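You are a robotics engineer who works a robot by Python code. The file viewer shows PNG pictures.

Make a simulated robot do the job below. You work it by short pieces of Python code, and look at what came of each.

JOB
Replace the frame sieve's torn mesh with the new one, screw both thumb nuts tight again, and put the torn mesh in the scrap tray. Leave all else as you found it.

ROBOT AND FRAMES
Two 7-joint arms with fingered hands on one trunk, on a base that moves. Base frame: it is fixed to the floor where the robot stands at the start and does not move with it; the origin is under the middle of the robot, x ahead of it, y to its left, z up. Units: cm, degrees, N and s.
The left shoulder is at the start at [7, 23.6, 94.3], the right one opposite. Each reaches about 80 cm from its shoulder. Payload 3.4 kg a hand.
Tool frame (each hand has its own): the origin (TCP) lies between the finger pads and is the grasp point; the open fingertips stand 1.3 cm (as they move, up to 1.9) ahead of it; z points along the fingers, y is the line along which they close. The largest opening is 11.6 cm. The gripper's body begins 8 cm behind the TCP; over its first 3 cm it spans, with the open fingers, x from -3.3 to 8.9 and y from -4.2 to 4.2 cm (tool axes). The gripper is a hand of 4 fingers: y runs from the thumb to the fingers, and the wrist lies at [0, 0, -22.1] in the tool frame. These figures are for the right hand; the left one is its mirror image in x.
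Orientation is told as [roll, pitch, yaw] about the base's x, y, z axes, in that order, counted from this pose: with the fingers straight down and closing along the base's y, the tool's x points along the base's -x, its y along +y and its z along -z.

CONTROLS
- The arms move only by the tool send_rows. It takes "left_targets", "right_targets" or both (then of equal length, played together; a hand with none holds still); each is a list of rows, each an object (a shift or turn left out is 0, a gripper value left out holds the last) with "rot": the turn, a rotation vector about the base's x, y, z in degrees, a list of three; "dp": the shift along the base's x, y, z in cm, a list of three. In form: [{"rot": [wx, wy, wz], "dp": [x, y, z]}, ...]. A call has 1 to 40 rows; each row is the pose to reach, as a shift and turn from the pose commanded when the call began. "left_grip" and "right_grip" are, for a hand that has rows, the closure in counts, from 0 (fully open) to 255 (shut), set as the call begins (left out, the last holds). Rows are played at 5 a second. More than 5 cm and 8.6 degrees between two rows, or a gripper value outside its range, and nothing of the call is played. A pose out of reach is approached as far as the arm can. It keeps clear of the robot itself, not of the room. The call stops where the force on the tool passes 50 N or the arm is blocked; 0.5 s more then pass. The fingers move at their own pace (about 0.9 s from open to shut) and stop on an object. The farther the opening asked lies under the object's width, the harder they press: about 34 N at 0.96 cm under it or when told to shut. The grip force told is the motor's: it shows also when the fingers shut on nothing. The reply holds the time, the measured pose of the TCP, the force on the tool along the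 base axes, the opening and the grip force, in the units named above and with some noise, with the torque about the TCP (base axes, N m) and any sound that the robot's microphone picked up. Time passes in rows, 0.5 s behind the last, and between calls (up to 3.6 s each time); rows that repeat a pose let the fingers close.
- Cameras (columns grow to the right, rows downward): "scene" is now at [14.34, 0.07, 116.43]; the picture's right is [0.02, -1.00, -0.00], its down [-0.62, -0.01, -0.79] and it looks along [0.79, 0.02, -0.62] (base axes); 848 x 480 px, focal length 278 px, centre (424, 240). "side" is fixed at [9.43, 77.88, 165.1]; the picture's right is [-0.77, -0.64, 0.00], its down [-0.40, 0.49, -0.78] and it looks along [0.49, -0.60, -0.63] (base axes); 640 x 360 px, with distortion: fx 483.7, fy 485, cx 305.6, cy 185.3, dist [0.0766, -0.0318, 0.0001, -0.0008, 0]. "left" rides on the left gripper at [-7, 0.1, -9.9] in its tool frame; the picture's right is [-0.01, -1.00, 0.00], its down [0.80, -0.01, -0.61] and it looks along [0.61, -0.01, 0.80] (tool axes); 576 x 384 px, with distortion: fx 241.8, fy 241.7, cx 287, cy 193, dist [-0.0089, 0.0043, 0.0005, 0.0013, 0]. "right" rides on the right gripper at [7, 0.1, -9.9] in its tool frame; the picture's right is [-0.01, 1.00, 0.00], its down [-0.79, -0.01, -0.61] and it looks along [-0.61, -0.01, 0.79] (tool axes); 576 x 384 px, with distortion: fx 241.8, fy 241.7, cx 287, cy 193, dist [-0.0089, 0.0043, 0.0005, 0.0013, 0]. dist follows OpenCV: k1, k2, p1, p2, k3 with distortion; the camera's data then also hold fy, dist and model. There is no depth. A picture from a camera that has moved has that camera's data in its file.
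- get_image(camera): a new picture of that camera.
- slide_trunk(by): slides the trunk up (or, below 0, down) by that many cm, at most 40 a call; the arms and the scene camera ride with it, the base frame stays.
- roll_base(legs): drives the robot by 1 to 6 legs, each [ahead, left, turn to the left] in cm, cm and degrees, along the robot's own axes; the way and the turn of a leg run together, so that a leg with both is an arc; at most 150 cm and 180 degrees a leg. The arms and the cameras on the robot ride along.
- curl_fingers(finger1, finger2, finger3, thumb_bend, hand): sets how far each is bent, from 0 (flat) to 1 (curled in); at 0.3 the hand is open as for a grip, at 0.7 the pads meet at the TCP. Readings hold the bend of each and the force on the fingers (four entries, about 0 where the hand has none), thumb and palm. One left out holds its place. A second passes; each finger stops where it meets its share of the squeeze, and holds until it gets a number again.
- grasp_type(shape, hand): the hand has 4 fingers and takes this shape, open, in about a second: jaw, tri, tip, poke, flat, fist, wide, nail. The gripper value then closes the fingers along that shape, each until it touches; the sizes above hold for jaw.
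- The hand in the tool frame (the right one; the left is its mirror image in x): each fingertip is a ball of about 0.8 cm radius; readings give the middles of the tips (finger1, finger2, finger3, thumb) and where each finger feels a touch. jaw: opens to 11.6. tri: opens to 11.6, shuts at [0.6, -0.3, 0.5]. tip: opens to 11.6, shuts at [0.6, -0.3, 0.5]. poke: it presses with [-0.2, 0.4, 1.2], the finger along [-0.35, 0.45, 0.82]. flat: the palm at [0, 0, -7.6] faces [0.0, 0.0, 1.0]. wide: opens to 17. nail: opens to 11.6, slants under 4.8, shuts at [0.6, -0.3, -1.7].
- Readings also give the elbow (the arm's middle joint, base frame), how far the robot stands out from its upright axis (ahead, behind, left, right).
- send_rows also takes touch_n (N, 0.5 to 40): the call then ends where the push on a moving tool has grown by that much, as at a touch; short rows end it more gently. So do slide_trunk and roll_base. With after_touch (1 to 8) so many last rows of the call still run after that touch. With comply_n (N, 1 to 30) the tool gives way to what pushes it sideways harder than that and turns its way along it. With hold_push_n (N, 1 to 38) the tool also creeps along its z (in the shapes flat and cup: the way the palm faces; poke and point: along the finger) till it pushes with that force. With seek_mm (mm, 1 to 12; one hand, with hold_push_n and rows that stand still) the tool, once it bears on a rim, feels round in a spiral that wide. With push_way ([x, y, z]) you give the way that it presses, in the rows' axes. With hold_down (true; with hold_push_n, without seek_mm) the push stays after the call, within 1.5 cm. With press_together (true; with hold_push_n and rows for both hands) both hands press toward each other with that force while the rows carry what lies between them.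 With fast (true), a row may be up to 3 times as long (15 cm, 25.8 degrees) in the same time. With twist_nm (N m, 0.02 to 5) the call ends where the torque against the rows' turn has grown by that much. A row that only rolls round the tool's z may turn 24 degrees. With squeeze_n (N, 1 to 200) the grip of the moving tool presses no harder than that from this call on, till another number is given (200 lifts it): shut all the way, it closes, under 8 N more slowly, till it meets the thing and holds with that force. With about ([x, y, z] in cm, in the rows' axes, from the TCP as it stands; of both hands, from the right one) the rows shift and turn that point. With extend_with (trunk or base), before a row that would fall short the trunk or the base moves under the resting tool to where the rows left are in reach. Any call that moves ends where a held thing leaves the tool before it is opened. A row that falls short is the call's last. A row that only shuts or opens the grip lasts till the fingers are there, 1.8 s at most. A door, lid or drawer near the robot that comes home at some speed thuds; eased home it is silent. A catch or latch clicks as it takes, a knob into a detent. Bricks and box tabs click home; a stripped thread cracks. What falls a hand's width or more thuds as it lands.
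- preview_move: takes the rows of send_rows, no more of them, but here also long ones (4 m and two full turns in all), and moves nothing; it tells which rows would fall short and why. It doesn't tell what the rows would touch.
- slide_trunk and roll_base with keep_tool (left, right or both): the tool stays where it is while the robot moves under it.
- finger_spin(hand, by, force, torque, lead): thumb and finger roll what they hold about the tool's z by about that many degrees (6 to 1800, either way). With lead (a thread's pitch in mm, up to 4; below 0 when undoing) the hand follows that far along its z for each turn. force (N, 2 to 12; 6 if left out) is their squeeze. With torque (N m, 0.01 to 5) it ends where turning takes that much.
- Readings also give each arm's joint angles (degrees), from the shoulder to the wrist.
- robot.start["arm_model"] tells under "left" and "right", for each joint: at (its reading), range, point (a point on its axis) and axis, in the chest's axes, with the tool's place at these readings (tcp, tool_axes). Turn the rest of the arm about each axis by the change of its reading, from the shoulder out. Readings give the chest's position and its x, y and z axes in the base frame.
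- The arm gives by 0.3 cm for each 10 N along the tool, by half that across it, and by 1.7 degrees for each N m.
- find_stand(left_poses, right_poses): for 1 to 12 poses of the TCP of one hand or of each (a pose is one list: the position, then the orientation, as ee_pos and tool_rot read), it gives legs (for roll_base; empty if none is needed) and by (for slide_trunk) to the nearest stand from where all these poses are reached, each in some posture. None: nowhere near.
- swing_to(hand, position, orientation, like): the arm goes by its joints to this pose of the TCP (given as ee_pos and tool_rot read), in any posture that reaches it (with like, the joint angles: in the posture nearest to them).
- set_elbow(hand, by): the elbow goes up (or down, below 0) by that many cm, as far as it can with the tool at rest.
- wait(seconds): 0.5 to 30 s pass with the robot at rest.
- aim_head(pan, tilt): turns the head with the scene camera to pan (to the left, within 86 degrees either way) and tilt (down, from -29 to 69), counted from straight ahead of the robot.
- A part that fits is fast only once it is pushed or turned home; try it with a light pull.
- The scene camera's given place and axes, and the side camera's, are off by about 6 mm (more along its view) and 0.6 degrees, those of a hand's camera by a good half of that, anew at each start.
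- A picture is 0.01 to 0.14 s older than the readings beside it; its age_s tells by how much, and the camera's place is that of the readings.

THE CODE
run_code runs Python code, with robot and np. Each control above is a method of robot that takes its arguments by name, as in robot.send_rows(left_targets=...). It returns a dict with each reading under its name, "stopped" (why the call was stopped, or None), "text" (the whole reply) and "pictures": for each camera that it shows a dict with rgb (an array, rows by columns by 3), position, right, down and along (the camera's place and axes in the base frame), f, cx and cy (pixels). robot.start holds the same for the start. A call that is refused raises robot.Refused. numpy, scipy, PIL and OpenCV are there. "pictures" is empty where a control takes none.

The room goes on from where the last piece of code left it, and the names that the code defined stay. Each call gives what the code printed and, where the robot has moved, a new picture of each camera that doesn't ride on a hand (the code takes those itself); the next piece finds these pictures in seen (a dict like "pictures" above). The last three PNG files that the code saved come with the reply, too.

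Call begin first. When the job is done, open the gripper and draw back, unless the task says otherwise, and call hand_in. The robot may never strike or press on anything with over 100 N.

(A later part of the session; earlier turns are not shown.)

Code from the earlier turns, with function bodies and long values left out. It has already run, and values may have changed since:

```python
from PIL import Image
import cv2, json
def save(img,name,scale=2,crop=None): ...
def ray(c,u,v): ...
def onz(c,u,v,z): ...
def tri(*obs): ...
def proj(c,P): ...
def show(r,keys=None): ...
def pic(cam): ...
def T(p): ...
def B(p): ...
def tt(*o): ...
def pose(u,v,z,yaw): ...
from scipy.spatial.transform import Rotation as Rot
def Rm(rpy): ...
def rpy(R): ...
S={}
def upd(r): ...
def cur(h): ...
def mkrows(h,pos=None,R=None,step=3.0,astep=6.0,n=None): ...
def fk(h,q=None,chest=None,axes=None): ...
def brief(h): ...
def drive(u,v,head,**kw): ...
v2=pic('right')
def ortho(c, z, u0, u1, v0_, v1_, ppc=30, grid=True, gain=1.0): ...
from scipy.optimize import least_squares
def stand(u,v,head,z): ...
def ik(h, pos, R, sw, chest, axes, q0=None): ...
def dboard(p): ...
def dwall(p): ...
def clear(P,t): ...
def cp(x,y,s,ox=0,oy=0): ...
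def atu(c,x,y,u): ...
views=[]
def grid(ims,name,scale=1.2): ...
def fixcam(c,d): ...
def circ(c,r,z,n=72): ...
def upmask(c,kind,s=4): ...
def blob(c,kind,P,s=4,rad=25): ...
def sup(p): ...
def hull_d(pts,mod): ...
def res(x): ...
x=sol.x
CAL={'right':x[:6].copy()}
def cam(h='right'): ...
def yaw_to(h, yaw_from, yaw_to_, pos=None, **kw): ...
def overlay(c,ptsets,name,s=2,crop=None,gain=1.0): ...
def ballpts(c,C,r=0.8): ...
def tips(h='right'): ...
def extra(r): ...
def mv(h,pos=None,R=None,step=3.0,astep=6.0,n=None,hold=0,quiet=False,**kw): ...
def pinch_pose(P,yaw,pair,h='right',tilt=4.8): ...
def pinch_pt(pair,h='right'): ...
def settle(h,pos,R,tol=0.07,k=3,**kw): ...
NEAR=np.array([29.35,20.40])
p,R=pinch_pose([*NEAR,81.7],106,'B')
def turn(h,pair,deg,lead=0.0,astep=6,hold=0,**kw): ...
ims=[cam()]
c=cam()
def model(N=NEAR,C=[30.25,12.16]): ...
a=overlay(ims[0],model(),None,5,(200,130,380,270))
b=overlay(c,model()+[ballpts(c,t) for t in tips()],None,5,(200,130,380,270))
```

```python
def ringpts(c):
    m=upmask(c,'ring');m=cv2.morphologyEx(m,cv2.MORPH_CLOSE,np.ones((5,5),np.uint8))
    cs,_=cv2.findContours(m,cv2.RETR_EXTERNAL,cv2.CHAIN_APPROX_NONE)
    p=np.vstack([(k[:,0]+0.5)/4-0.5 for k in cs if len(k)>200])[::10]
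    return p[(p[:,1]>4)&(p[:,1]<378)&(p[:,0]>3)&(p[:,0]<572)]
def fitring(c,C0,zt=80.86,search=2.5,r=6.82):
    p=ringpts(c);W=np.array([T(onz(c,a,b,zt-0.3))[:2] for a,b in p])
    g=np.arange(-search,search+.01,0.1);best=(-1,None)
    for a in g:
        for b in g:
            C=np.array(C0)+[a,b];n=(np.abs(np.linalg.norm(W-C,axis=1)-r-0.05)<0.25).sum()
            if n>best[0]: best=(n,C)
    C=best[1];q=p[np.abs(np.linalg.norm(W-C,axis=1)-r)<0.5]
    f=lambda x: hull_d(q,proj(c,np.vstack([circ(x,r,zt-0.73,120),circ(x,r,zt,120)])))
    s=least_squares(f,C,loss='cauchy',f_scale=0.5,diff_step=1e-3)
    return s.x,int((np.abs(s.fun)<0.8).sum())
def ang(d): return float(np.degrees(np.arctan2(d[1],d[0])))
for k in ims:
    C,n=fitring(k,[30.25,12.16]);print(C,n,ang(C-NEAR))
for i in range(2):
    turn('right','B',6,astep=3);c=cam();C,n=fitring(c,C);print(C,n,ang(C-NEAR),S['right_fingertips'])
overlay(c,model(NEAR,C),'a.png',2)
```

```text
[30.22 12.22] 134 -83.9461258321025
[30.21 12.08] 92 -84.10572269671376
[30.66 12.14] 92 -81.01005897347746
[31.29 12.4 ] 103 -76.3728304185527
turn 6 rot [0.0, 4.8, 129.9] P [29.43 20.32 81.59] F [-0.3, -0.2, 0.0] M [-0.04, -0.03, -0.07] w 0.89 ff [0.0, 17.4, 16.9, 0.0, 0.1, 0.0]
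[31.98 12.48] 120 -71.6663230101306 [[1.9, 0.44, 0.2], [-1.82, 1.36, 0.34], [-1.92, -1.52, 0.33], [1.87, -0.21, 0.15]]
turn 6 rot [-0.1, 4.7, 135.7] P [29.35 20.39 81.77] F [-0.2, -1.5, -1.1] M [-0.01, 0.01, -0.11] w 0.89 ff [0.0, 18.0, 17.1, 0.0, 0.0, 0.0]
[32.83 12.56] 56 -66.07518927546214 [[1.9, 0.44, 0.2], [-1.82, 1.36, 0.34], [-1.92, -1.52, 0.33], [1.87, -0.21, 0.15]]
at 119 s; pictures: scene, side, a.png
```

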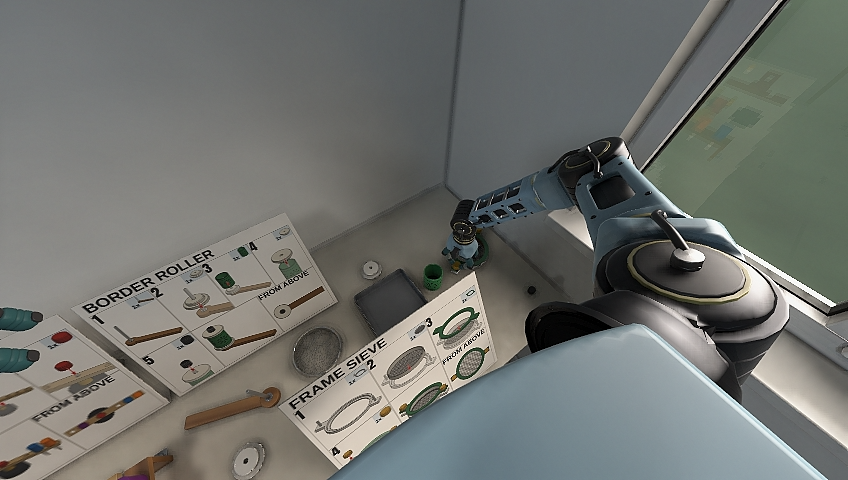

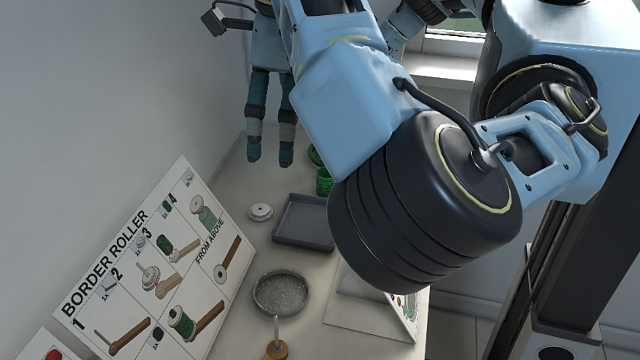

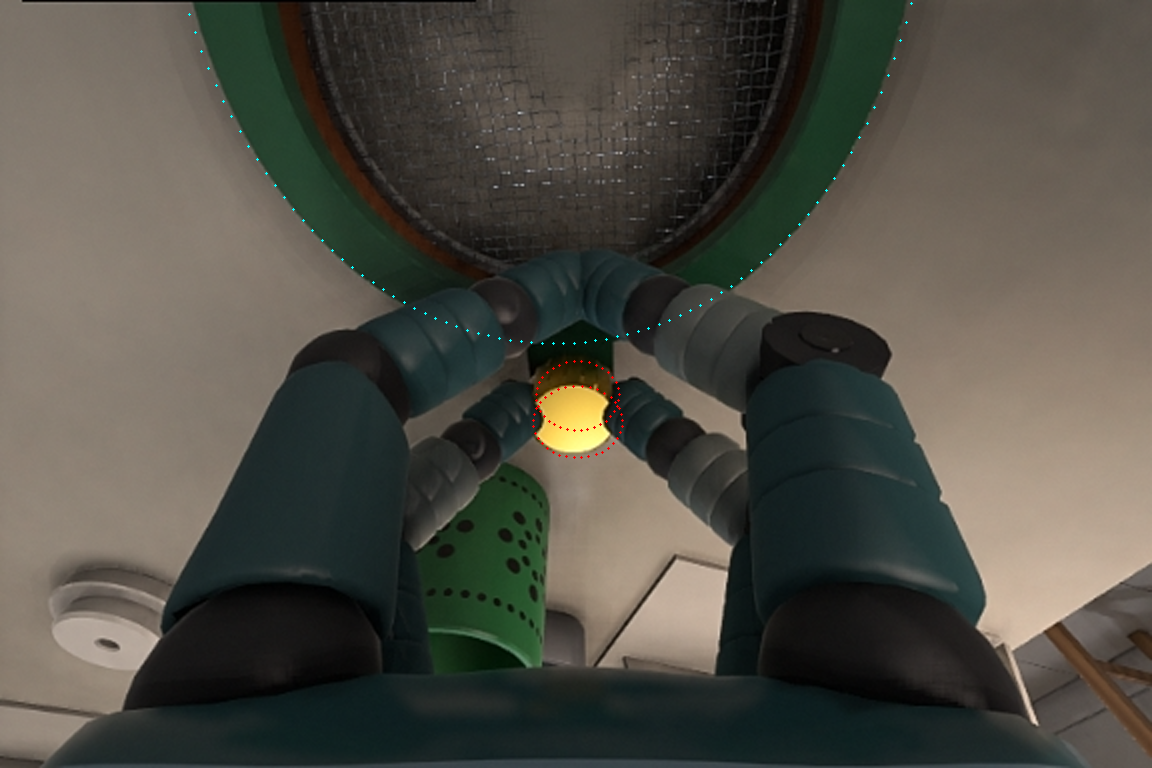

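```python
cv=[fixcam(k,CAL['right']) for k in views]
print('cup rim',tt((cv[2],*cp(343.5,761-461,1.2)),(cv[3],*cp(942-691,731-461,1.2)),(fixcam(v2,CAL['right']),*cp(820,174,2))))
print('board foot',tt((cv[2],*cp(436,706-461,1.2)),(cv[3],*cp(1023-691,729-461,1.2)),(cv[0],*cp(566,48,1.2))))
NL=np.array([39.5,26.]);NR=NL+16.53*np.array([np.cos(np.radians(-115)),np.sin(np.radians(-115))]);print(NR)
for stn in[(-8,48,-5,124),(-7,49,-5,124),(-7,50,-8,122),(-7,50,0,126)]:
    ch,C=stand(*stn);print('stand',stn)
    for h,tp,yaw,pair in[('right',NR,90,'B'),('left',NL,90,'B')]:
        q=None
        for sw in(45,70,100):
            p,R=pinch_pose([*tp,81.7],yaw,pair,h)
            q,e1,e2=ik(h,p,R,sw,ch,C,q)
            P,A,t,Rt=fk(h,q,ch,C)
            print(h,sw,'err %.1f %.1f'%(e1,e2),q.round(),'el',T(P[3]).round(),np.array(clear(P,t)))
```

```text
cup rim (array([30.17, 28.85, 84.83]), [0.09, 0.18, 0.09])
board foot (array([21.39, 28.68, 78.56]), [0.02, 0.06, 0.07])
[32.51 11.02]
stand (-8, 48, -5, 124)
right 45 err 0.0 0.0 [  93.    9. -139.   64.  -65.   52.   40.] el [  9.   8. 123.] [ 4.  16.3]
right 70 err 0.0 0.0 [  81.   17. -116.   64.  -88.   64.   43.] el [  6.   6. 119.] [ 3.7 16.3]
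right 100 err 0.0 0.0 [  64.   20.  -85.   64. -114.   79.   40.] el [  4.   6. 113.] [ 1.9 15.5]
left 45 err 0.0 0.0 [  91.   -1. -139.   60.  -62.   54.   56.] el [ 32.  49. 123.] [22.8 12.4]
left 70 err 0.0 0.0 [  81.    7. -117.   60.  -86.   66.   59.] el [ 33.  52. 119.] [22.8 10.9]
left 100 err 0.0 0.0 [  66.   10.  -89.   60. -112.   80.   57.] el [ 33.  54. 113.] [22.8  7.9]
stand (-7, 49, -5, 124)
right 45 err 0.0 0.0 [  93.   11. -140.   66.  -66.   51.   40.] el [  9.   9. 124.] [ 3.9 16.4]
right 70 err 0.0 0.0 [  82.   20. -116.   66.  -89.   64.   44.] el [  6.   6. 119.] [ 3.6 16.4]
right 100 err 0.0 0.0 [  64.   23.  -84.   66. -114.   79.   40.] el [  4.   6. 113.] [ 1.8 15.4]
left 45 err 0.0 0.0 [  91.   -3. -139.   59.  -61.   55.   57.] el [ 33.  50. 122.] [22.8 12.4]
left 70 err 0.0 0.0 [  81.    5. -117.   59.  -86.   66.   60.] el [ 34.  52. 118.] [22.8 11. ]
left 100 err 0.0 0.0 [  66.    8.  -90.   59. -112.   79.   58.] el [ 33.  55. 113.] [22.8  8.2]
stand (-7, 50, -8, 122)
right 45 err 0.0 0.0 [  95.    8. -139.   63.  -63.   54.   36.] el [  8.  10. 122.] [ 5.7 15.5]
right 70 err 0.0 0.0 [  83.   17. -115.   63.  -87.   66.   40.] el [  5.   8. 118.] [ 4.6 15.5]
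right 100 err 0.0 0.0 [  67.   19.  -85.   63. -112.   81.   37.] el [  3.   8. 112.] [ 1.5 14.7]
left 45 err 0.0 0.0 [  95.    1. -138.   64.  -62.   55.   59.] el [ 34.  50. 122.] [22.8 10.9]
left 70 err 0.0 0.0 [  84.    9. -116.   64.  -86.   67.   63.] el [ 35.  53. 118.] [22.8  9.7]
left 100 err 0.0 0.0 [  67.   13.  -88.   64. -111.   82.   61.] el [ 35.  55. 112.] [22.8  7.3]
stand (-7, 50, 0, 126)
right 45 err 0.0 0.0 [  92.   19. -141.   70.  -70.   48.   43.] el [ 10.   8. 125.] [ 2.9 16.9]
right 70 err 0.0 0.0 [  80.   28. -116.   70.  -92.   62.   45.] el [  7.   6. 120.] [ 2.8 16.8]
right 100 err 0.0 0.0 [  59.   31.  -81.   70. -116.   77.   41.] el [  4.   6. 114.] [ 2.7 15.6]
left 45 err 0.0 0.0 [  81.  -16. -141.   37.  -56.   59.   46.] el [ 28.  50. 120.] [22.8 10.8]
left 70 err 0.0 0.0 [  75.  -10. -119.   37.  -81.   66.   49.] el [ 29.  51. 118.] [22.8  9.6]
left 100 err 0.0 0.0 [  65.   -8.  -92.   37. -110.   75.   49.] el [ 28.  52. 115.] [22.8  7.1]
at 119 s; pictures: none, as the robot has not moved
```

```python
r=mv('right',n=1,hold=3,right_grip=165,quiet=True)
p,R=cur('right');mv('right',p+[0,0,3],step=1,quiet=True)
r=upd(robot.slide_trunk(by=-6,keep_tool='right'));brief('right')
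def fitnut(c,N0,zt=82.1,hgt=1.24,r=1.17):
    b=blob(c,'nut',B([*N0,zt-0.5]),rad=35)
    if b is None: return None,0
    b=b[::4]
    f=lambda x: hull_d(b,proj(c,np.vstack([circ(x,r,zt-hgt+0.25,48),circ(x,r,zt,48)])))
    s=least_squares(f,np.array(N0,float),loss='soft_l1',f_scale=0.5,diff_step=1e-3)
    s=least_squares(f,s.x,loss='cauchy',f_scale=0.5,diff_step=1e-3)
    return s.x,round(float((np.abs(s.fun)<0.8).mean()),2)
c=cam();N,qn=fitnut(c,NEAR);C,n=fitring(c,[32.8,12.5]);print(N,qn,C,n,ang(C-N),np.linalg.norm(C-N))
overlay(c,model(N,C),'a.png',3,(100,0,480,260))
```

```text
right stop: None | T [29.98 18.5  85.36] B [75.35, -15.16, 85.36] rot [-0.1, 4.6, 135.9] F [0.0, -0.3, -0.5] M [-0.02, -0.01, 0.01] w 4.13 ff 0.0
   q [77.5, 68.4, -116.0, 94.5, -105.1, 53.7, 11.7] sh [ -4.59  35.96 130.14] el [  6.83  11.25 126.24] wr [ 29.16  20.45 107.63] t 124.9
[29.29 20.32] 0.58 [32.56 12.74] 123 -66.63351336390053 8.250398021166735
at 125 s; pictures: scene, side, a.png
```

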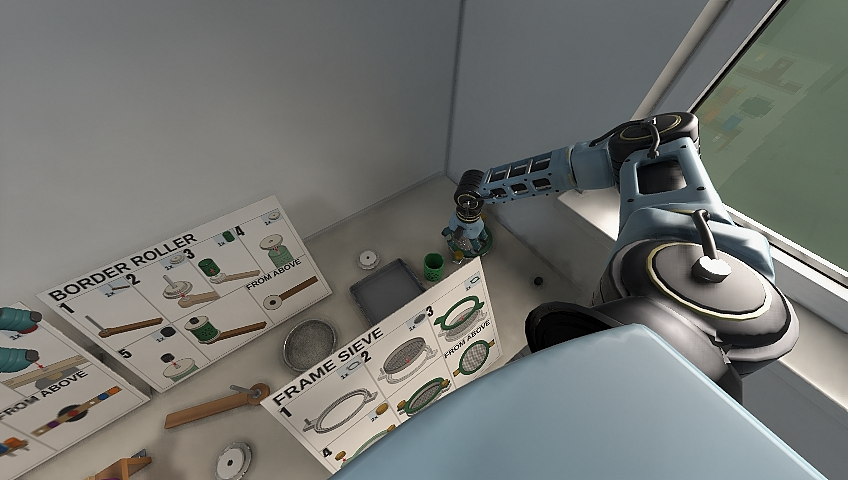

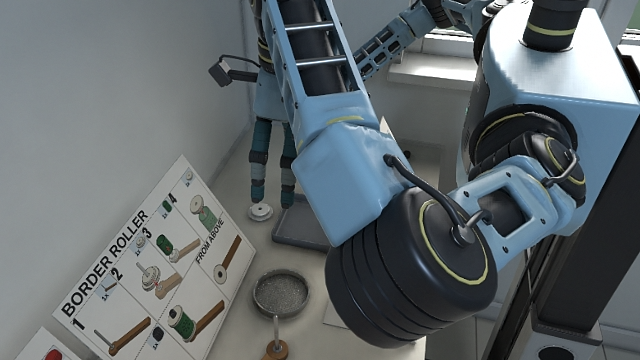

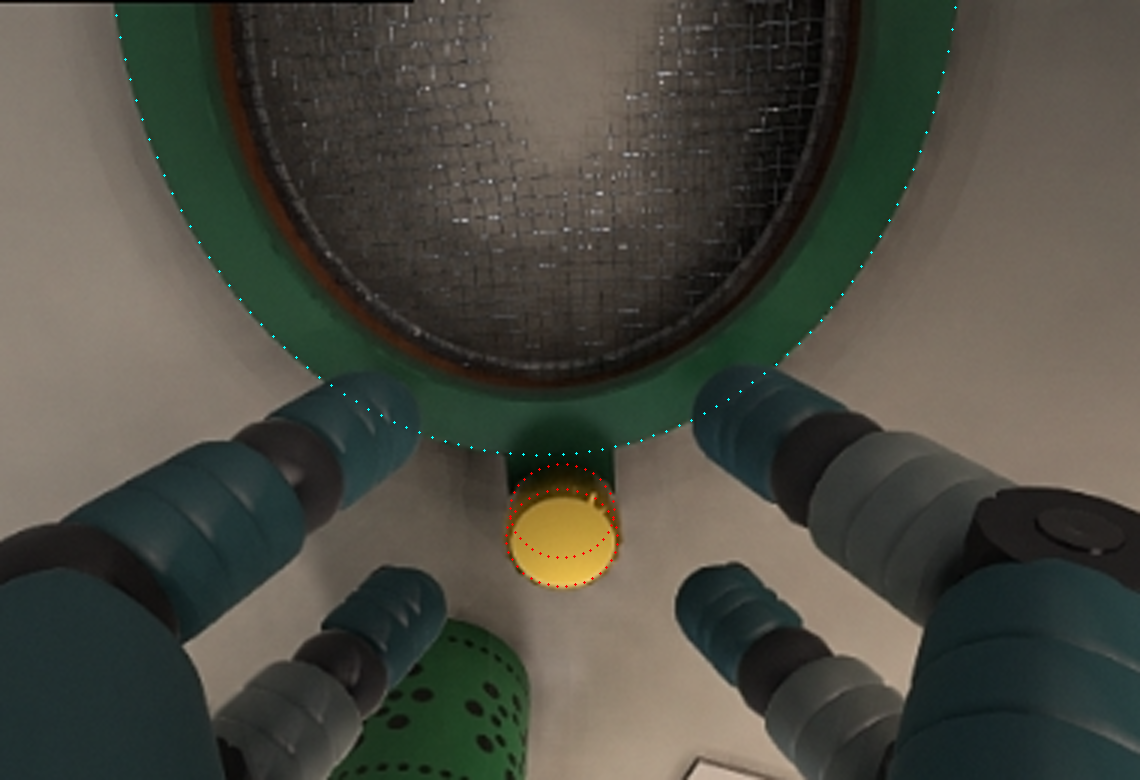

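```python
def carry(h,pair,Pto,deg,step=1.0,astep=4,hold=0,**kw):
    P0=pinch_pt(pair,h);dp=B(Pto)-P0 if len(Pto)==3 else np.r_[B(Pto)-P0[:2],0]
    n=max(1,int(np.ceil(max(abs(deg)/astep,np.linalg.norm(dp)/step))))
    ab=(P0-cur(h)[0]).tolist()
    rows=[{'rot':[0,0,deg*(i+1)/n],'dp':(dp*(i+1)/n).tolist()} for i in range(n)]
    rows+=[rows[-1]]*hold
    r=upd(robot.send_rows(**{h+'_targets':rows},about=ab,**kw));extra(r)
    print('carry rot',S[h+'_tool_rot'],'P',T(pinch_pt(pair,h)),'F',S[h+'_ft_force'],'M',S[h+'_wrist_torque'],'ff',S[h+'_finger forces'],'el',T(S[h+'_elbow']))
    return r
N=np.array([29.3,20.35])
p,R=pinch_pose([*N,81.7],138,'B');mv('right',p,R,step=0.5,touch_n=4,quiet=True);settle('right',p,R)
r=mv('right',n=1,hold=5,right_grip=255,squeeze_n=14);print(S['right_fingertips'],S['right_touch'])
carry('right','B',[37,21],-35,step=0.6,astep=3)
c=cam();C,n=fitring(c,[35.5,13],search=4);print(C,n,ang(C-T(pinch_pt('B'))[:2]))
overlay(c,model([37,21],C),'a.png',2)
```

```text
right stop: None | T [29.92 18.72 82.16] B [75.21, -14.99, 82.16] rot [-0.3, 4.5, 137.5] F [-1.2, -0.1, -0.7] M [0.02, 0.0, -0.01] w 0.58 ff 13.5
   q [73.1, 64.9, -116.4, 89.6, -105.2, 48.8, 10.4] sh [ -4.59  35.95 130.14] el [  7.9   12.02 124.89] wr [ 28.93  20.34 104.44] t 134.7
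[[1.92, 0.54, 0.37], [-1.87, 1.79, 0.43], [-1.99, -1.8, 0.37], [1.94, -0.35, 0.42]] [None, [-1.78, 1.2, 0.38], [-1.91, -1.34, 0.42], None]
carry rot [-0.3, 4.7, 102.9] P [37.02 20.81 81.58] F [-1.1, -1.2, -1.0] M [0.02, 0.02, 0.01] ff [0.0, 11.5, 11.2, 0.0, 0.0, 0.0] el [ 12.73  15.97 122.67]
[36.46 12.48] 124 -93.84123676316852
at 138 s; pictures: scene, side, a.png
```

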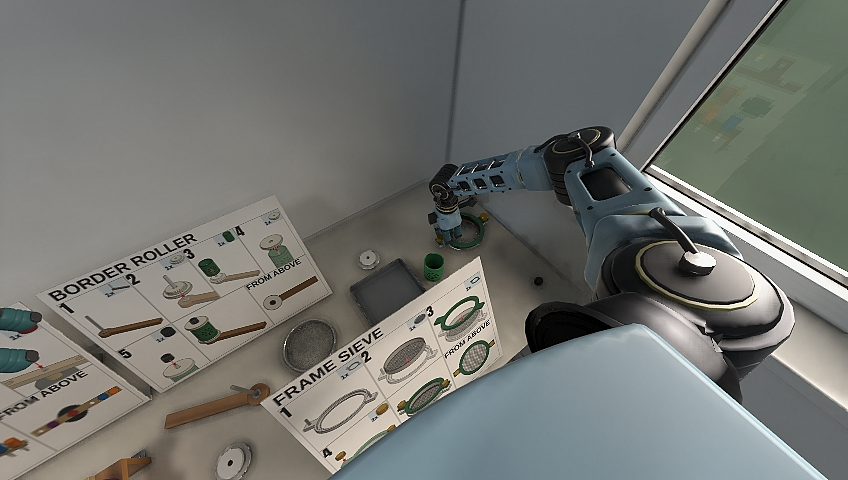

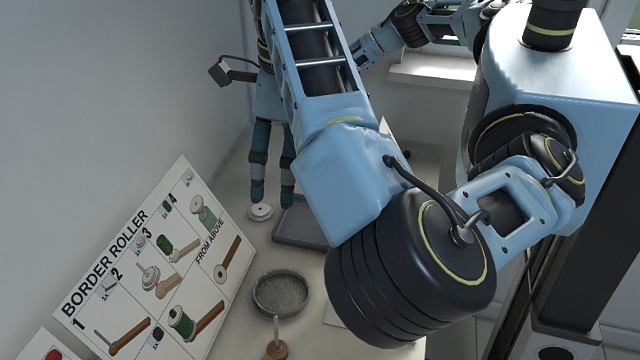

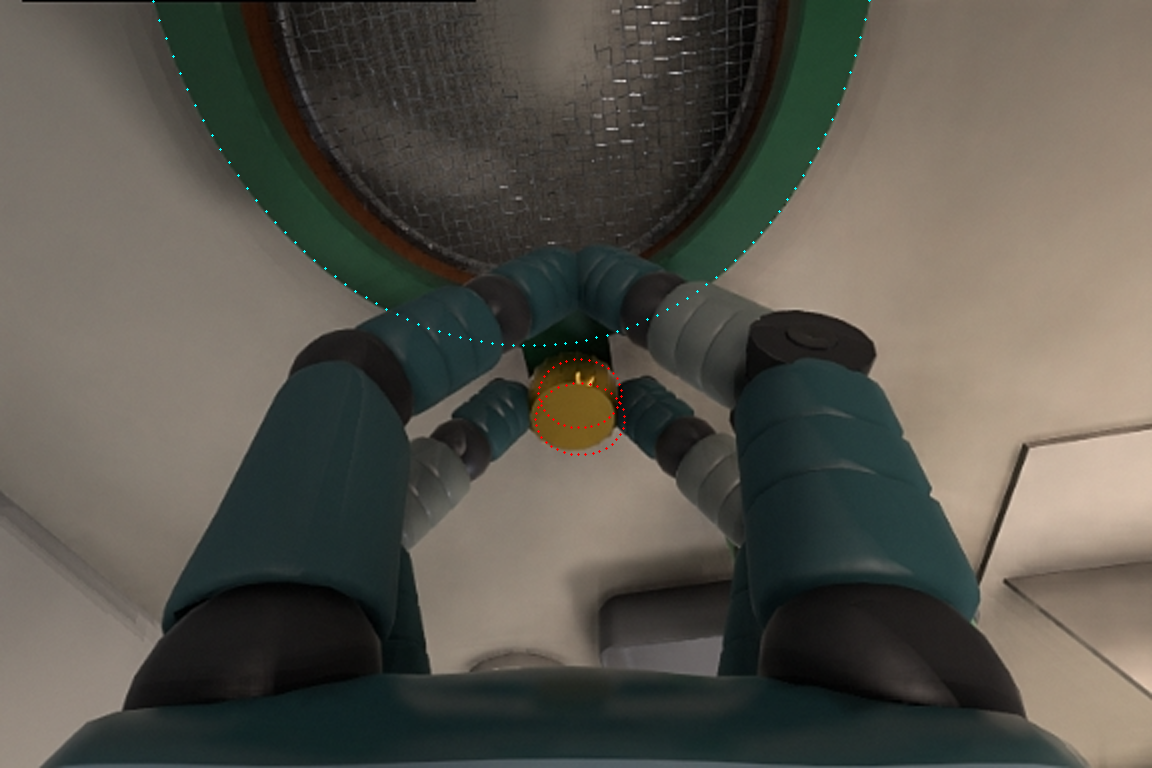

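```python
carry('right','B',[40.5,25.5],-20,step=0.6,astep=3)
r=mv('right',n=1,hold=3,right_grip=170,quiet=True)
p,R=cur('right');mv('right',p+[0,0,6],step=1.5,quiet=True)
mv('right',B([36,19,92]),Rm([0,0,10]),right_grip=0)
c=cam();C,n=fitring(c,[37.2,18],search=2);NL,q1=fitnut(c,[40.5,25.5],82.25,1.4);NR,q2=fitnut(c,2*C-NL,82.25,1.4)
print(C,n,NL,q1,NR,q2,np.linalg.norm(NL-NR),ang(NR-NL))
overlay(c,model(NL,C)+model(NR,C)[:1],'a.png',2)
```

```text
carry rot [-0.4, 4.8, 82.8] P [40.64 25.52 81.5 ] F [0.9, -0.8, -0.1] M [-0.04, -0.03, 0.05] ff [0.0, 11.2, 11.8, 0.0, 0.0, 0.0] el [ 15.73  19.3  121.75]
right stop: None | T [36.04 19.08 92.08] B [80.6, -12.08, 92.08] rot [-0.1, 0.3, 10.0] F [0.0, 0.2, 0.6] M [0.01, 0.02, 0.0] w 11.6 ff 0.0
   q [80.1, 64.0, -105.2, 84.4, -92.2, 65.7, 125.2] sh [ -4.54  35.88 130.16] el [  9.14  12.24 126.95] wr [ 36.    19.14 114.3 ] t 148.7
[37.49 17.91] 154 [40.47 25.53] 0.78 [34.41 10.32] 0.78 16.37149487038622 -111.72843085748828
at 149 s; pictures: scene, side, a.png
```

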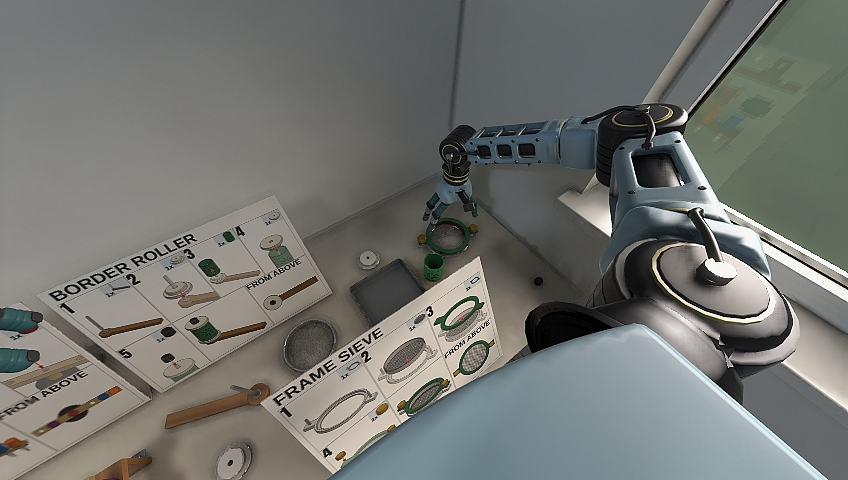

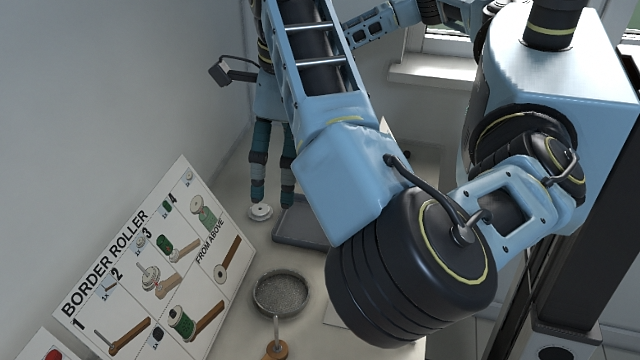

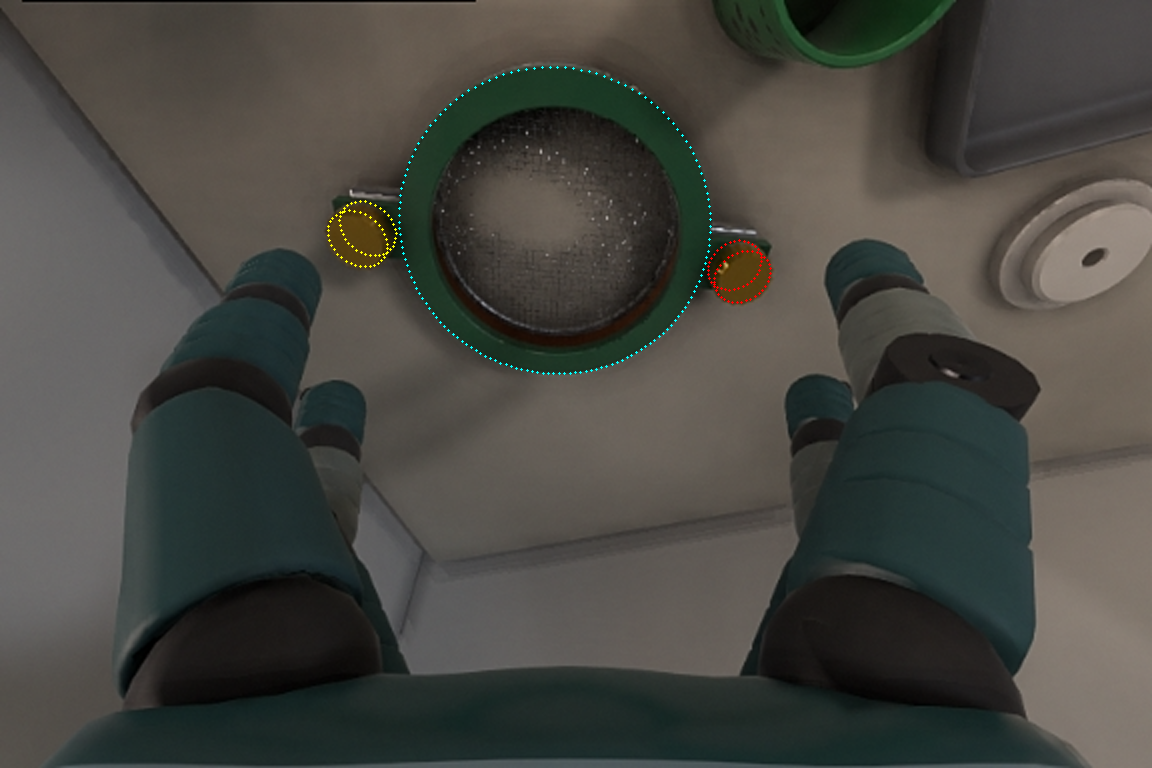

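```python
mv('right',n=1,hold=2,right_grip=165,quiet=True)
mv('right',B([32,15,95]),Rm([0,0,93]),astep=8)
def glide(u,v,head,k=4,**kw):
    for i in range(k):
        x_,y_,hd=S['robot x, y, heading'];f=1/(k-i);d=(B([u,v])-np.array([x_,y_]))*f;dh=(head-hd)*f;a=np.radians(hd+dh/2)
        r=upd(robot.roll_base(legs=[[float(d[0]*np.cos(a)+d[1]*np.sin(a)),float(-d[0]*np.sin(a)+d[1]*np.cos(a)),float(dh)]],**kw));extra(r)
        print('base',T(S['robot x, y, heading'][:2]),S['robot x, y, heading'][2],r['stopped'],'R el',T(S['right_elbow']),'tcp',T(S['right_ee_pos']),'L el',T(S['left_elbow']),'tcp',T(S['left_ee_pos']))
        if r['stopped']: break
    return r
glide(-7,51,-8,keep_tool='right')
brief('right');brief('left')
upd(robot.aim_head(pan=-5,tilt=50))
```

```text
right stop: None | T [32.06 15.08 94.95] B [78.68, -17.38, 94.95] rot [0.3, 0.0, 93.0] F [-0.1, 0.8, 0.3] M [-0.02, 0.02, -0.01] w 3.99 ff 0.1
   q [81.7, 76.3, -103.2, 93.0, -93.1, 69.0, 38.3] sh [ -4.48  35.78 130.42] el [  4.02   9.7  128.47] wr [ 31.93  14.94 117.38] t 153.3
base [-10.48  57.3 ] 16.0 None R el [  4.12   8.02 128.02] tcp [32.03 15.12 94.98] L el [ 15.13 100.99 138.36] tcp [ 28.12  75.91 128.06]
base [-9.04 55.89] 7.9 None R el [  3.95   6.62 127.24] tcp [31.76 14.9  95.01] L el [ 22.71  94.76 138.49] tcp [ 31.62  68.19 128.04]
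base [-8.01 52.9 ] 0.2 None R el [  4.12   6.31 126.4 ] tcp [31.9  14.91 95.12] L el [ 28.53  88.09 138.69] tcp [ 33.94  60.17 128.15]
base [-6.9  50.34] -8.1 None R el [  3.5    6.49 125.57] tcp [31.86 14.96 94.95] L el [ 34.08  80.31 138.25] tcp [ 35.56  52.21 128.02]
right stop: None | T [31.86 14.96 94.95] B [78.55, -17.58, 94.95] rot [0.6, 0.1, 92.6] F [0.1, -0.2, -0.4] M [-0.01, -0.01, 0.0] w 3.99 ff 0.0
   q [81.5, 21.5, -101.3, 75.2, -94.0, 74.6, 44.2] sh [-13.9   27.35 130.26] el [  3.85   6.83 125.79] wr [ 31.95  14.98 117.21] t 161.5
left stop: None | T [ 35.56  52.21 128.02] B [66.16, 17.75, 128.02] rot [0.0, 0.0, -8.2] F [-0.1, 0.6, -0.5] M [0.02, -0.02, 0.03] w 11.6 ff 0.1
   q [126.1, 65.4, -90.0, 119.6, -59.6, 109.9, -30.2] sh [ 12.    66.83 130.18] el [ 34.45  80.44 138.37] wr [ 35.44  52.37 150.23] t 161.5
at 163 s; pictures: scene, side
```

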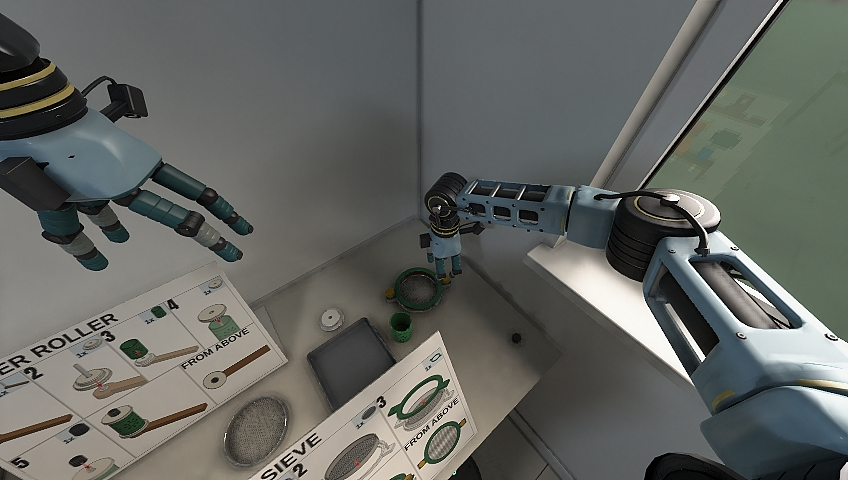

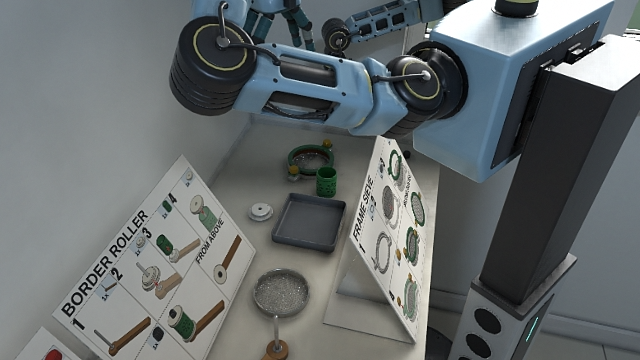

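```python
r=upd(robot.slide_trunk(by=-6,keep_tool='right'));brief('right')
p,R=pinch_pose([*NR,86],93,'A');mv('right',p,R,step=2)
upd(robot.grasp_type(shape='tip',hand='left'))
p,R=pinch_pose([40,42,108],45,'A','left');mv('left',p,R,left_grip=165)
P,A,t,Rt=fk('left');print(clear(P,t))
p,R=pinch_pose([40.5,32,94],93,'A','left');mv('left',p,R,step=2)
P,A,t,Rt=fk('left');print(clear(P,t))
save(pic('left'),'a.png',2);save(pic('right'),'b.png',2)
```

```text
right stop: None | T [31.85 14.86 95.18] B [78.58, -17.67, 95.18] rot [0.5, 0.1, 92.6] F [0.6, -0.1, -0.2] M [0.0, 0.0, -0.01] w 3.99 ff 0.1
   q [87.4, 23.7, -98.9, 79.6, -90.4, 80.1, 45.3] sh [-13.84  27.46 124.58] el [  3.39   6.09 122.94] wr [ 32.02  15.05 117.47] t 164.4
right stop: None | T [35.15 12.03 86.44] B [82.77, -18.84, 86.44] rot [0.2, -4.9, 92.7] F [-0.2, 0.2, 0.2] M [0.0, 0.01, -0.01] w 3.99 ff 0.1
   q [76.6, 16.2, -98.5, 56.5, -89.8, 70.4, 29.5] sh [-13.83  27.46 124.58] el [  5.39   8.96 117.88] wr [ 34.4   10.47 108.63] t 166.6
left stop: None | T [ 38.17  41.29 108.46] B [73.14, 8.95, 108.46] rot [0.1, 4.6, 45.0] F [-0.7, -0.1, 0.0] M [-0.02, 0.02, -0.01] w 4.07 ff 0.0
   q [110.5, 49.8, -102.5, 110.6, -72.4, 86.8, 22.2] sh [ 12.08  66.87 124.5 ] el [ 38.25  72.55 130.8 ] wr [ 39.73  42.1  130.72] t 170.6
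(np.float64(38.9), np.float64(13.7))
left stop: None | T [39.67 30.32 94.7 ] B [79.14, -0.35, 94.7] rot [0.0, 5.0, 92.9] F [-0.1, 0.9, -0.7] M [-0.01, 0.01, -0.06] w 4.07 ff 0.0
   q [97.0, 27.2, -111.7, 89.0, -81.6, 66.9, 70.0] sh [ 12.04  66.9  124.13] el [ 38.92  61.39 126.15] wr [ 40.34  32.36 116.97] t 173.1
(np.float64(29.0), np.float64(13.2))
at 173 s; pictures: scene, side, a.png, b.png
```

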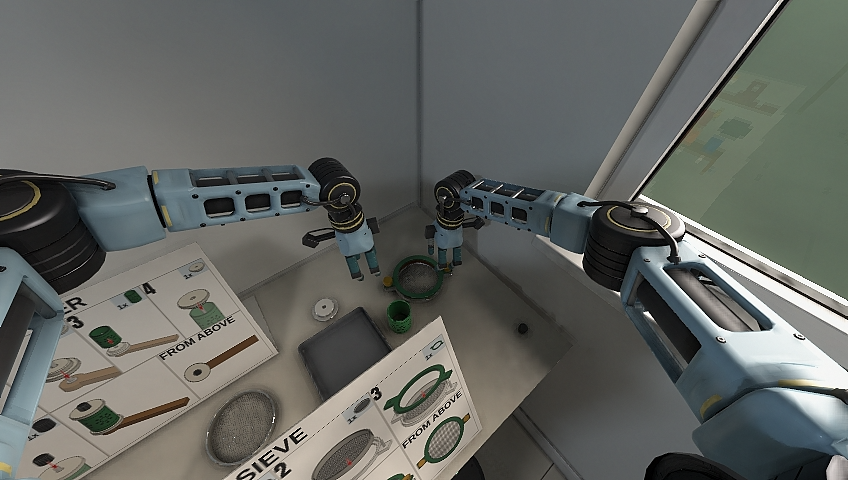

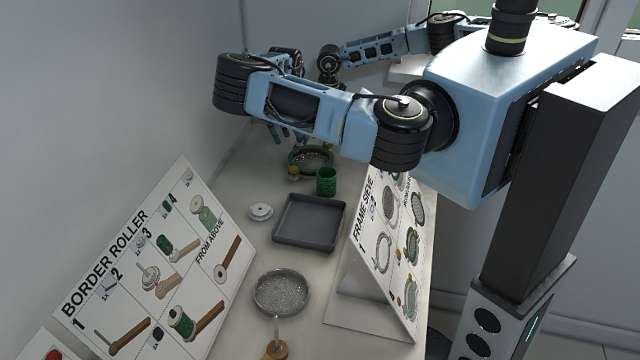

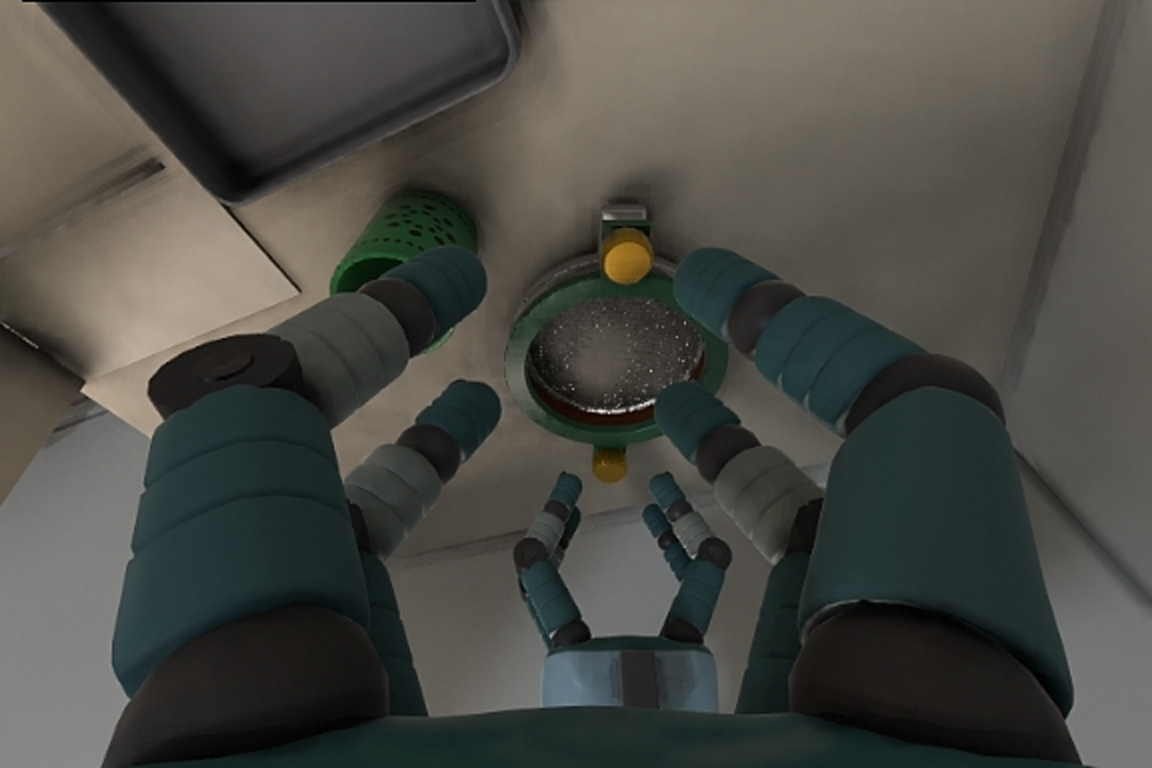

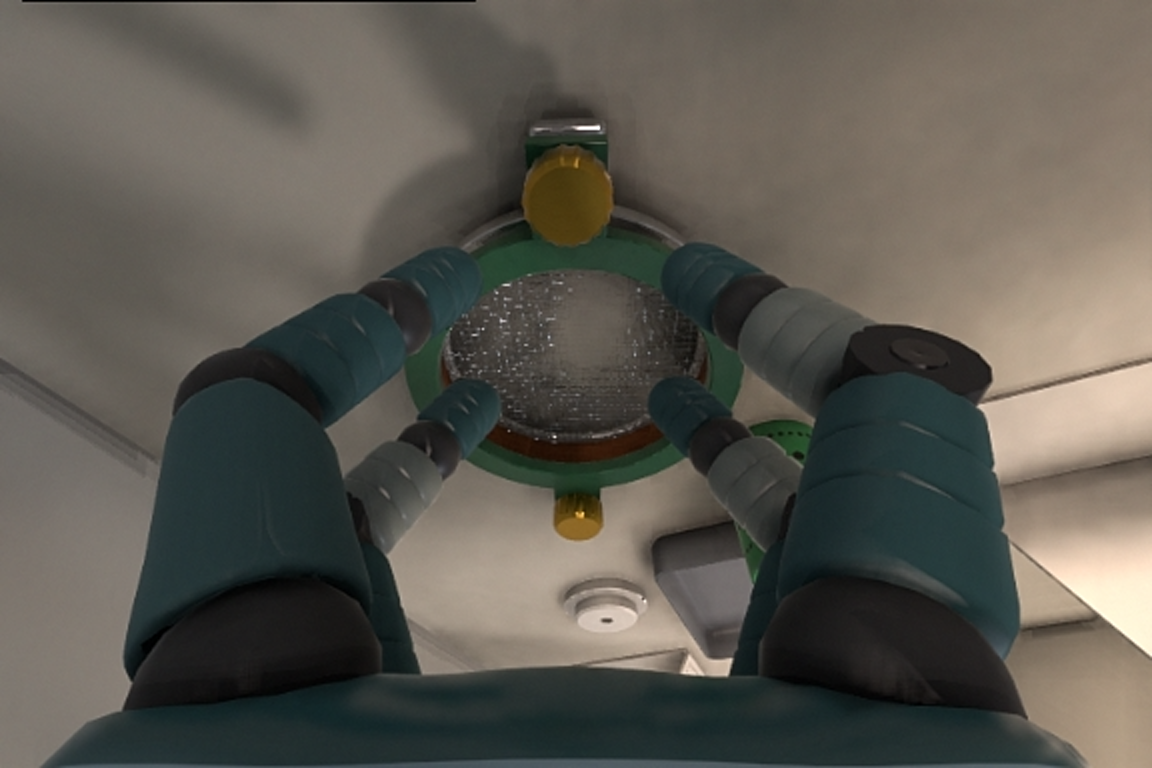

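```python
c=cam();C,n=fitring(c,[37.5,17.9],search=1);NR2,q2=fitnut(c,NR,82.25,1.4);NL2,q1=fitnut(c,NL,82.25,1.4);print(C,n,NL2,q1,NR2,q2)
overlay(c,model(NL2,C)+model(NR2,C)[:1],'b.png',4,(190,40,390,290))
lv=[pic('left')]
for P,yaw in[([41,28,92],50),([41,28,91],135),([*NL,86],93)]:
    p,R=pinch_pose(P,yaw,'A','left');mv('left',p,R,step=2,hold=1,quiet=True);lv.append(pic('left'))
brief('left');P,A,t,Rt=fk('left');print(clear(P,t))
grid(lv,'a.png')
```

```text
[37.54 17.75] 30 [40.43 25.13] 0.74 [34.41 10.  ] 0.62
left stop: None | T [39.75 23.72 86.64] B [82.0, -6.3, 86.64] rot [-0.2, 4.9, 92.9] F [-0.3, 0.0, -0.3] M [-0.01, 0.03, -0.01] w 4.07 ff 0.0
   q [83.9, 9.4, -112.5, 62.7, -82.6, 61.7, 63.7] sh [ 12.07  66.78 124.74] el [ 35.79  53.44 120.69] wr [ 40.26  25.74 108.78] t 180.7
(np.float64(22.4), np.float64(12.5))
at 181 s; pictures: scene, side, b.png, a.png
```

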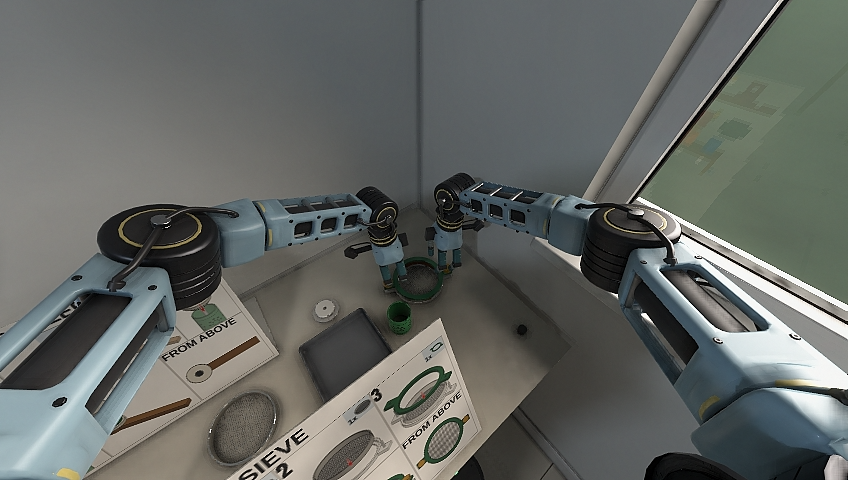

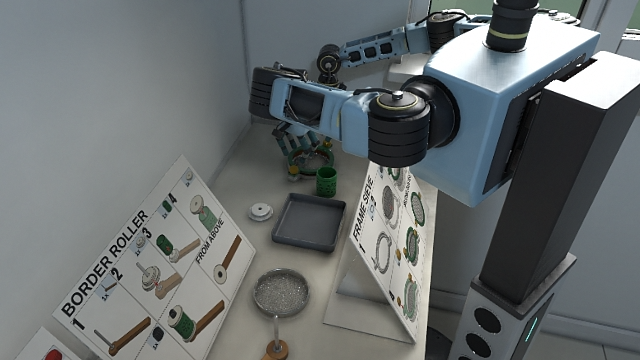

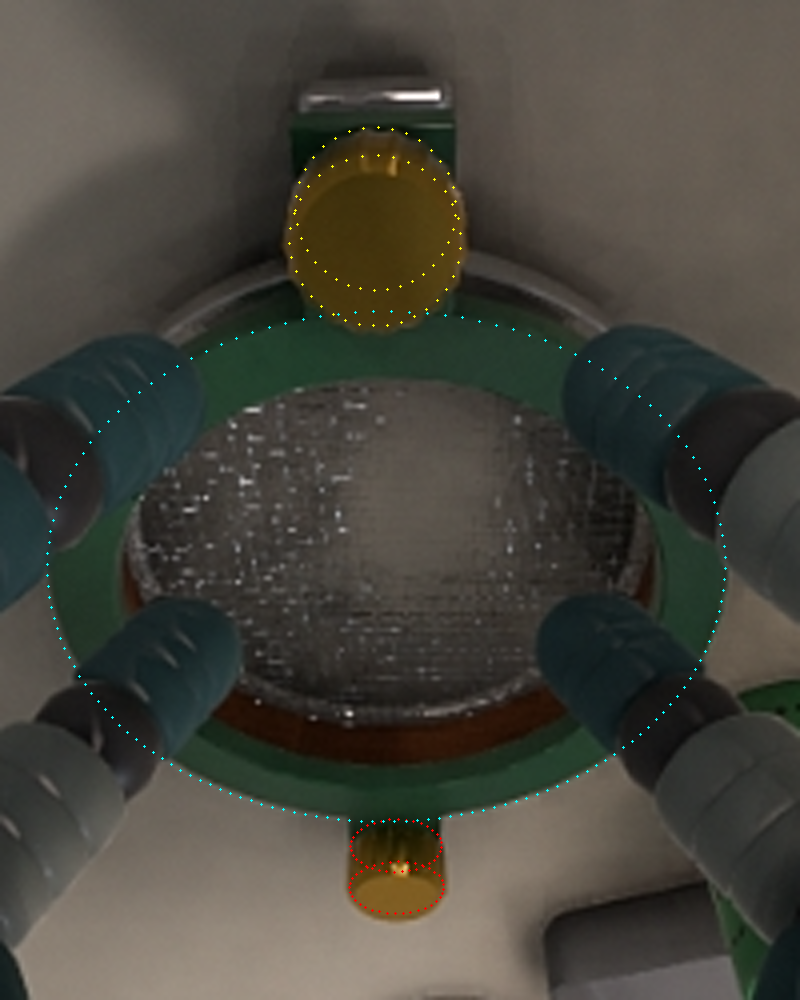

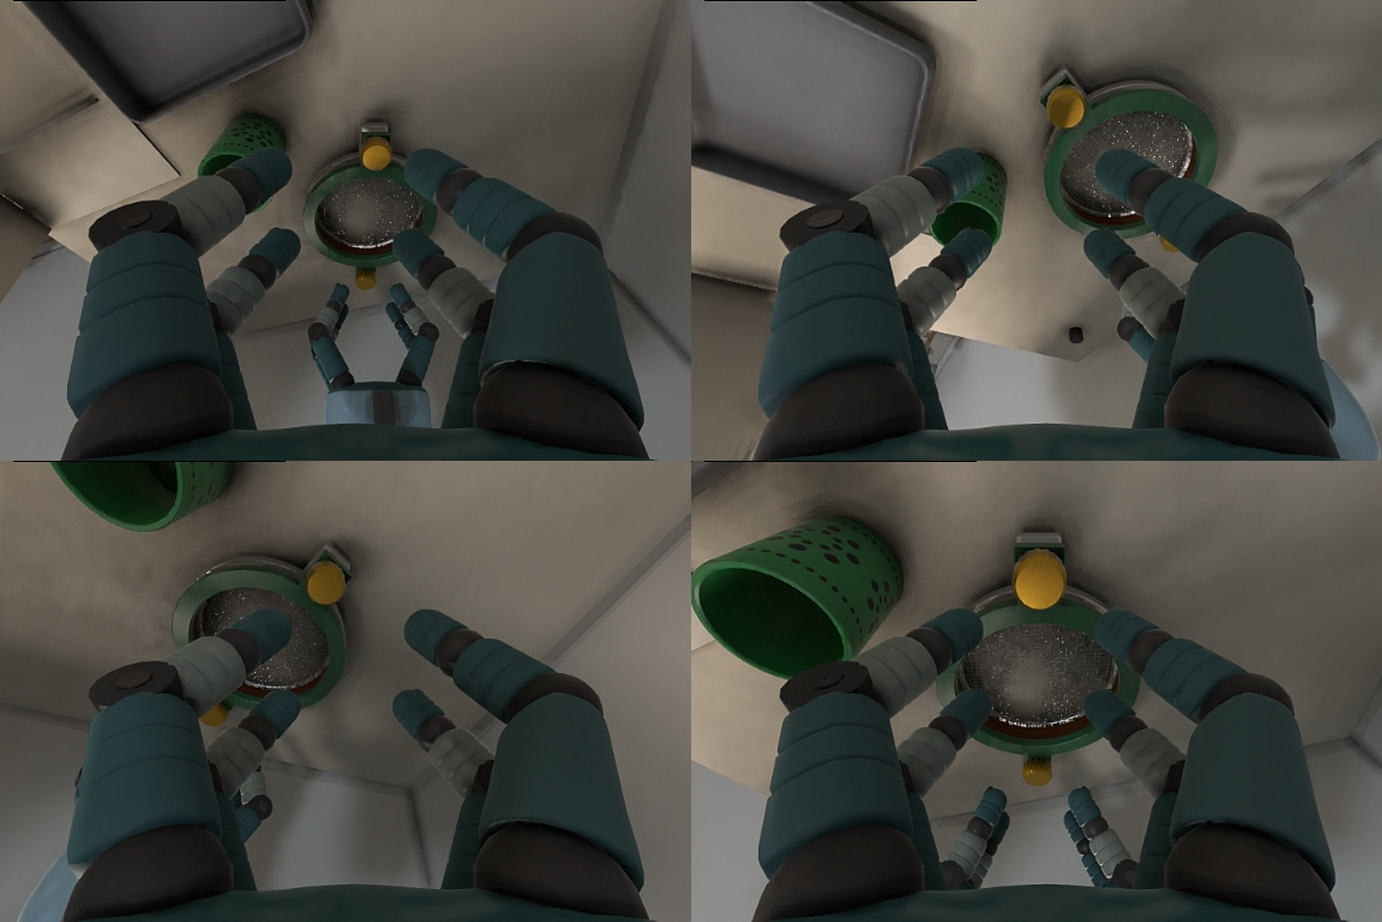

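```python
lob=[];lr=[]
for i,c in enumerate(lv):
    for j,P in enumerate([NL,NR]):
        if j==1 and i in(1,2): continue
        b=blob(c,'nut',B([*P,81.7]));lob.append((i,j,b[::4]))
    p=ringpts(c);W=np.array([T(onz(c,a,b,80.6))[:2] for a,b in p]);rr=np.linalg.norm(W-C,axis=1);lr.append(p[np.abs(rr-6.82)<0.6])
def res2(x):
    cs=[fixcam(c,x[:6]) for c in lv];out=[]
    for i,j,b in lob:
        P=x[6+2*j:8+2*j];out+=list(hull_d(b,proj(cs[i],np.vstack([circ(P,1.17,81.1),circ(P,1.17,82.25)]))))
    Cc=(x[6:8]+x[8:10])/2
    for i,p in enumerate(lr): out+=list(hull_d(p,proj(cs[i],np.vstack([circ(Cc,6.82,80.13,120),circ(Cc,6.82,80.86,120)]))))
    out+=list(x[:3]/0.3)+list(x[3:6]/0.15)+[(np.linalg.norm(x[6:8]-x[8:10])-16.45)*20]
    return np.array(out)
s=least_squares(res2,np.r_[np.zeros(6),NL,NR],loss='soft_l1',f_scale=0.5);s=least_squares(res2,s.x,loss='cauchy',f_scale=0.7)
print(s.x,np.median(np.abs(s.fun)));CAL['left']=s.x[:6].copy();NLl=s.x[6:8];NRl=s.x[8:10]
def model(N,C,zt=82.25,zb=80.86): return [np.vstack([circ(N,1.17,zt,36),circ(N,1.17,zb,36)]),circ(C,6.82,80.86,150)]
c=cam('left');overlay(c,model(NLl,(NLl+NRl)/2)+model(NRl,C)[:1]+[np.vstack([ballpts(c,t) for t in tips('left')]),np.vstack([ballpts(c,t) for t in tips('right')])],'a.png',4,(180,40,400,310))
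print(fitnut(c,NL,82.25,1.4));c=cam();print(fitnut(c,NR,82.25,1.4))
```

```text
[-0.07  0.16  0.44 -0.33  0.59 -0.47 40.61 25.54 34.65  9.88] 0.5880747688837289
(array([40.62, 25.56]), 0.73)
(array([34.4 , 10.01]), 0.61)
at 181 s; pictures: a.png
```

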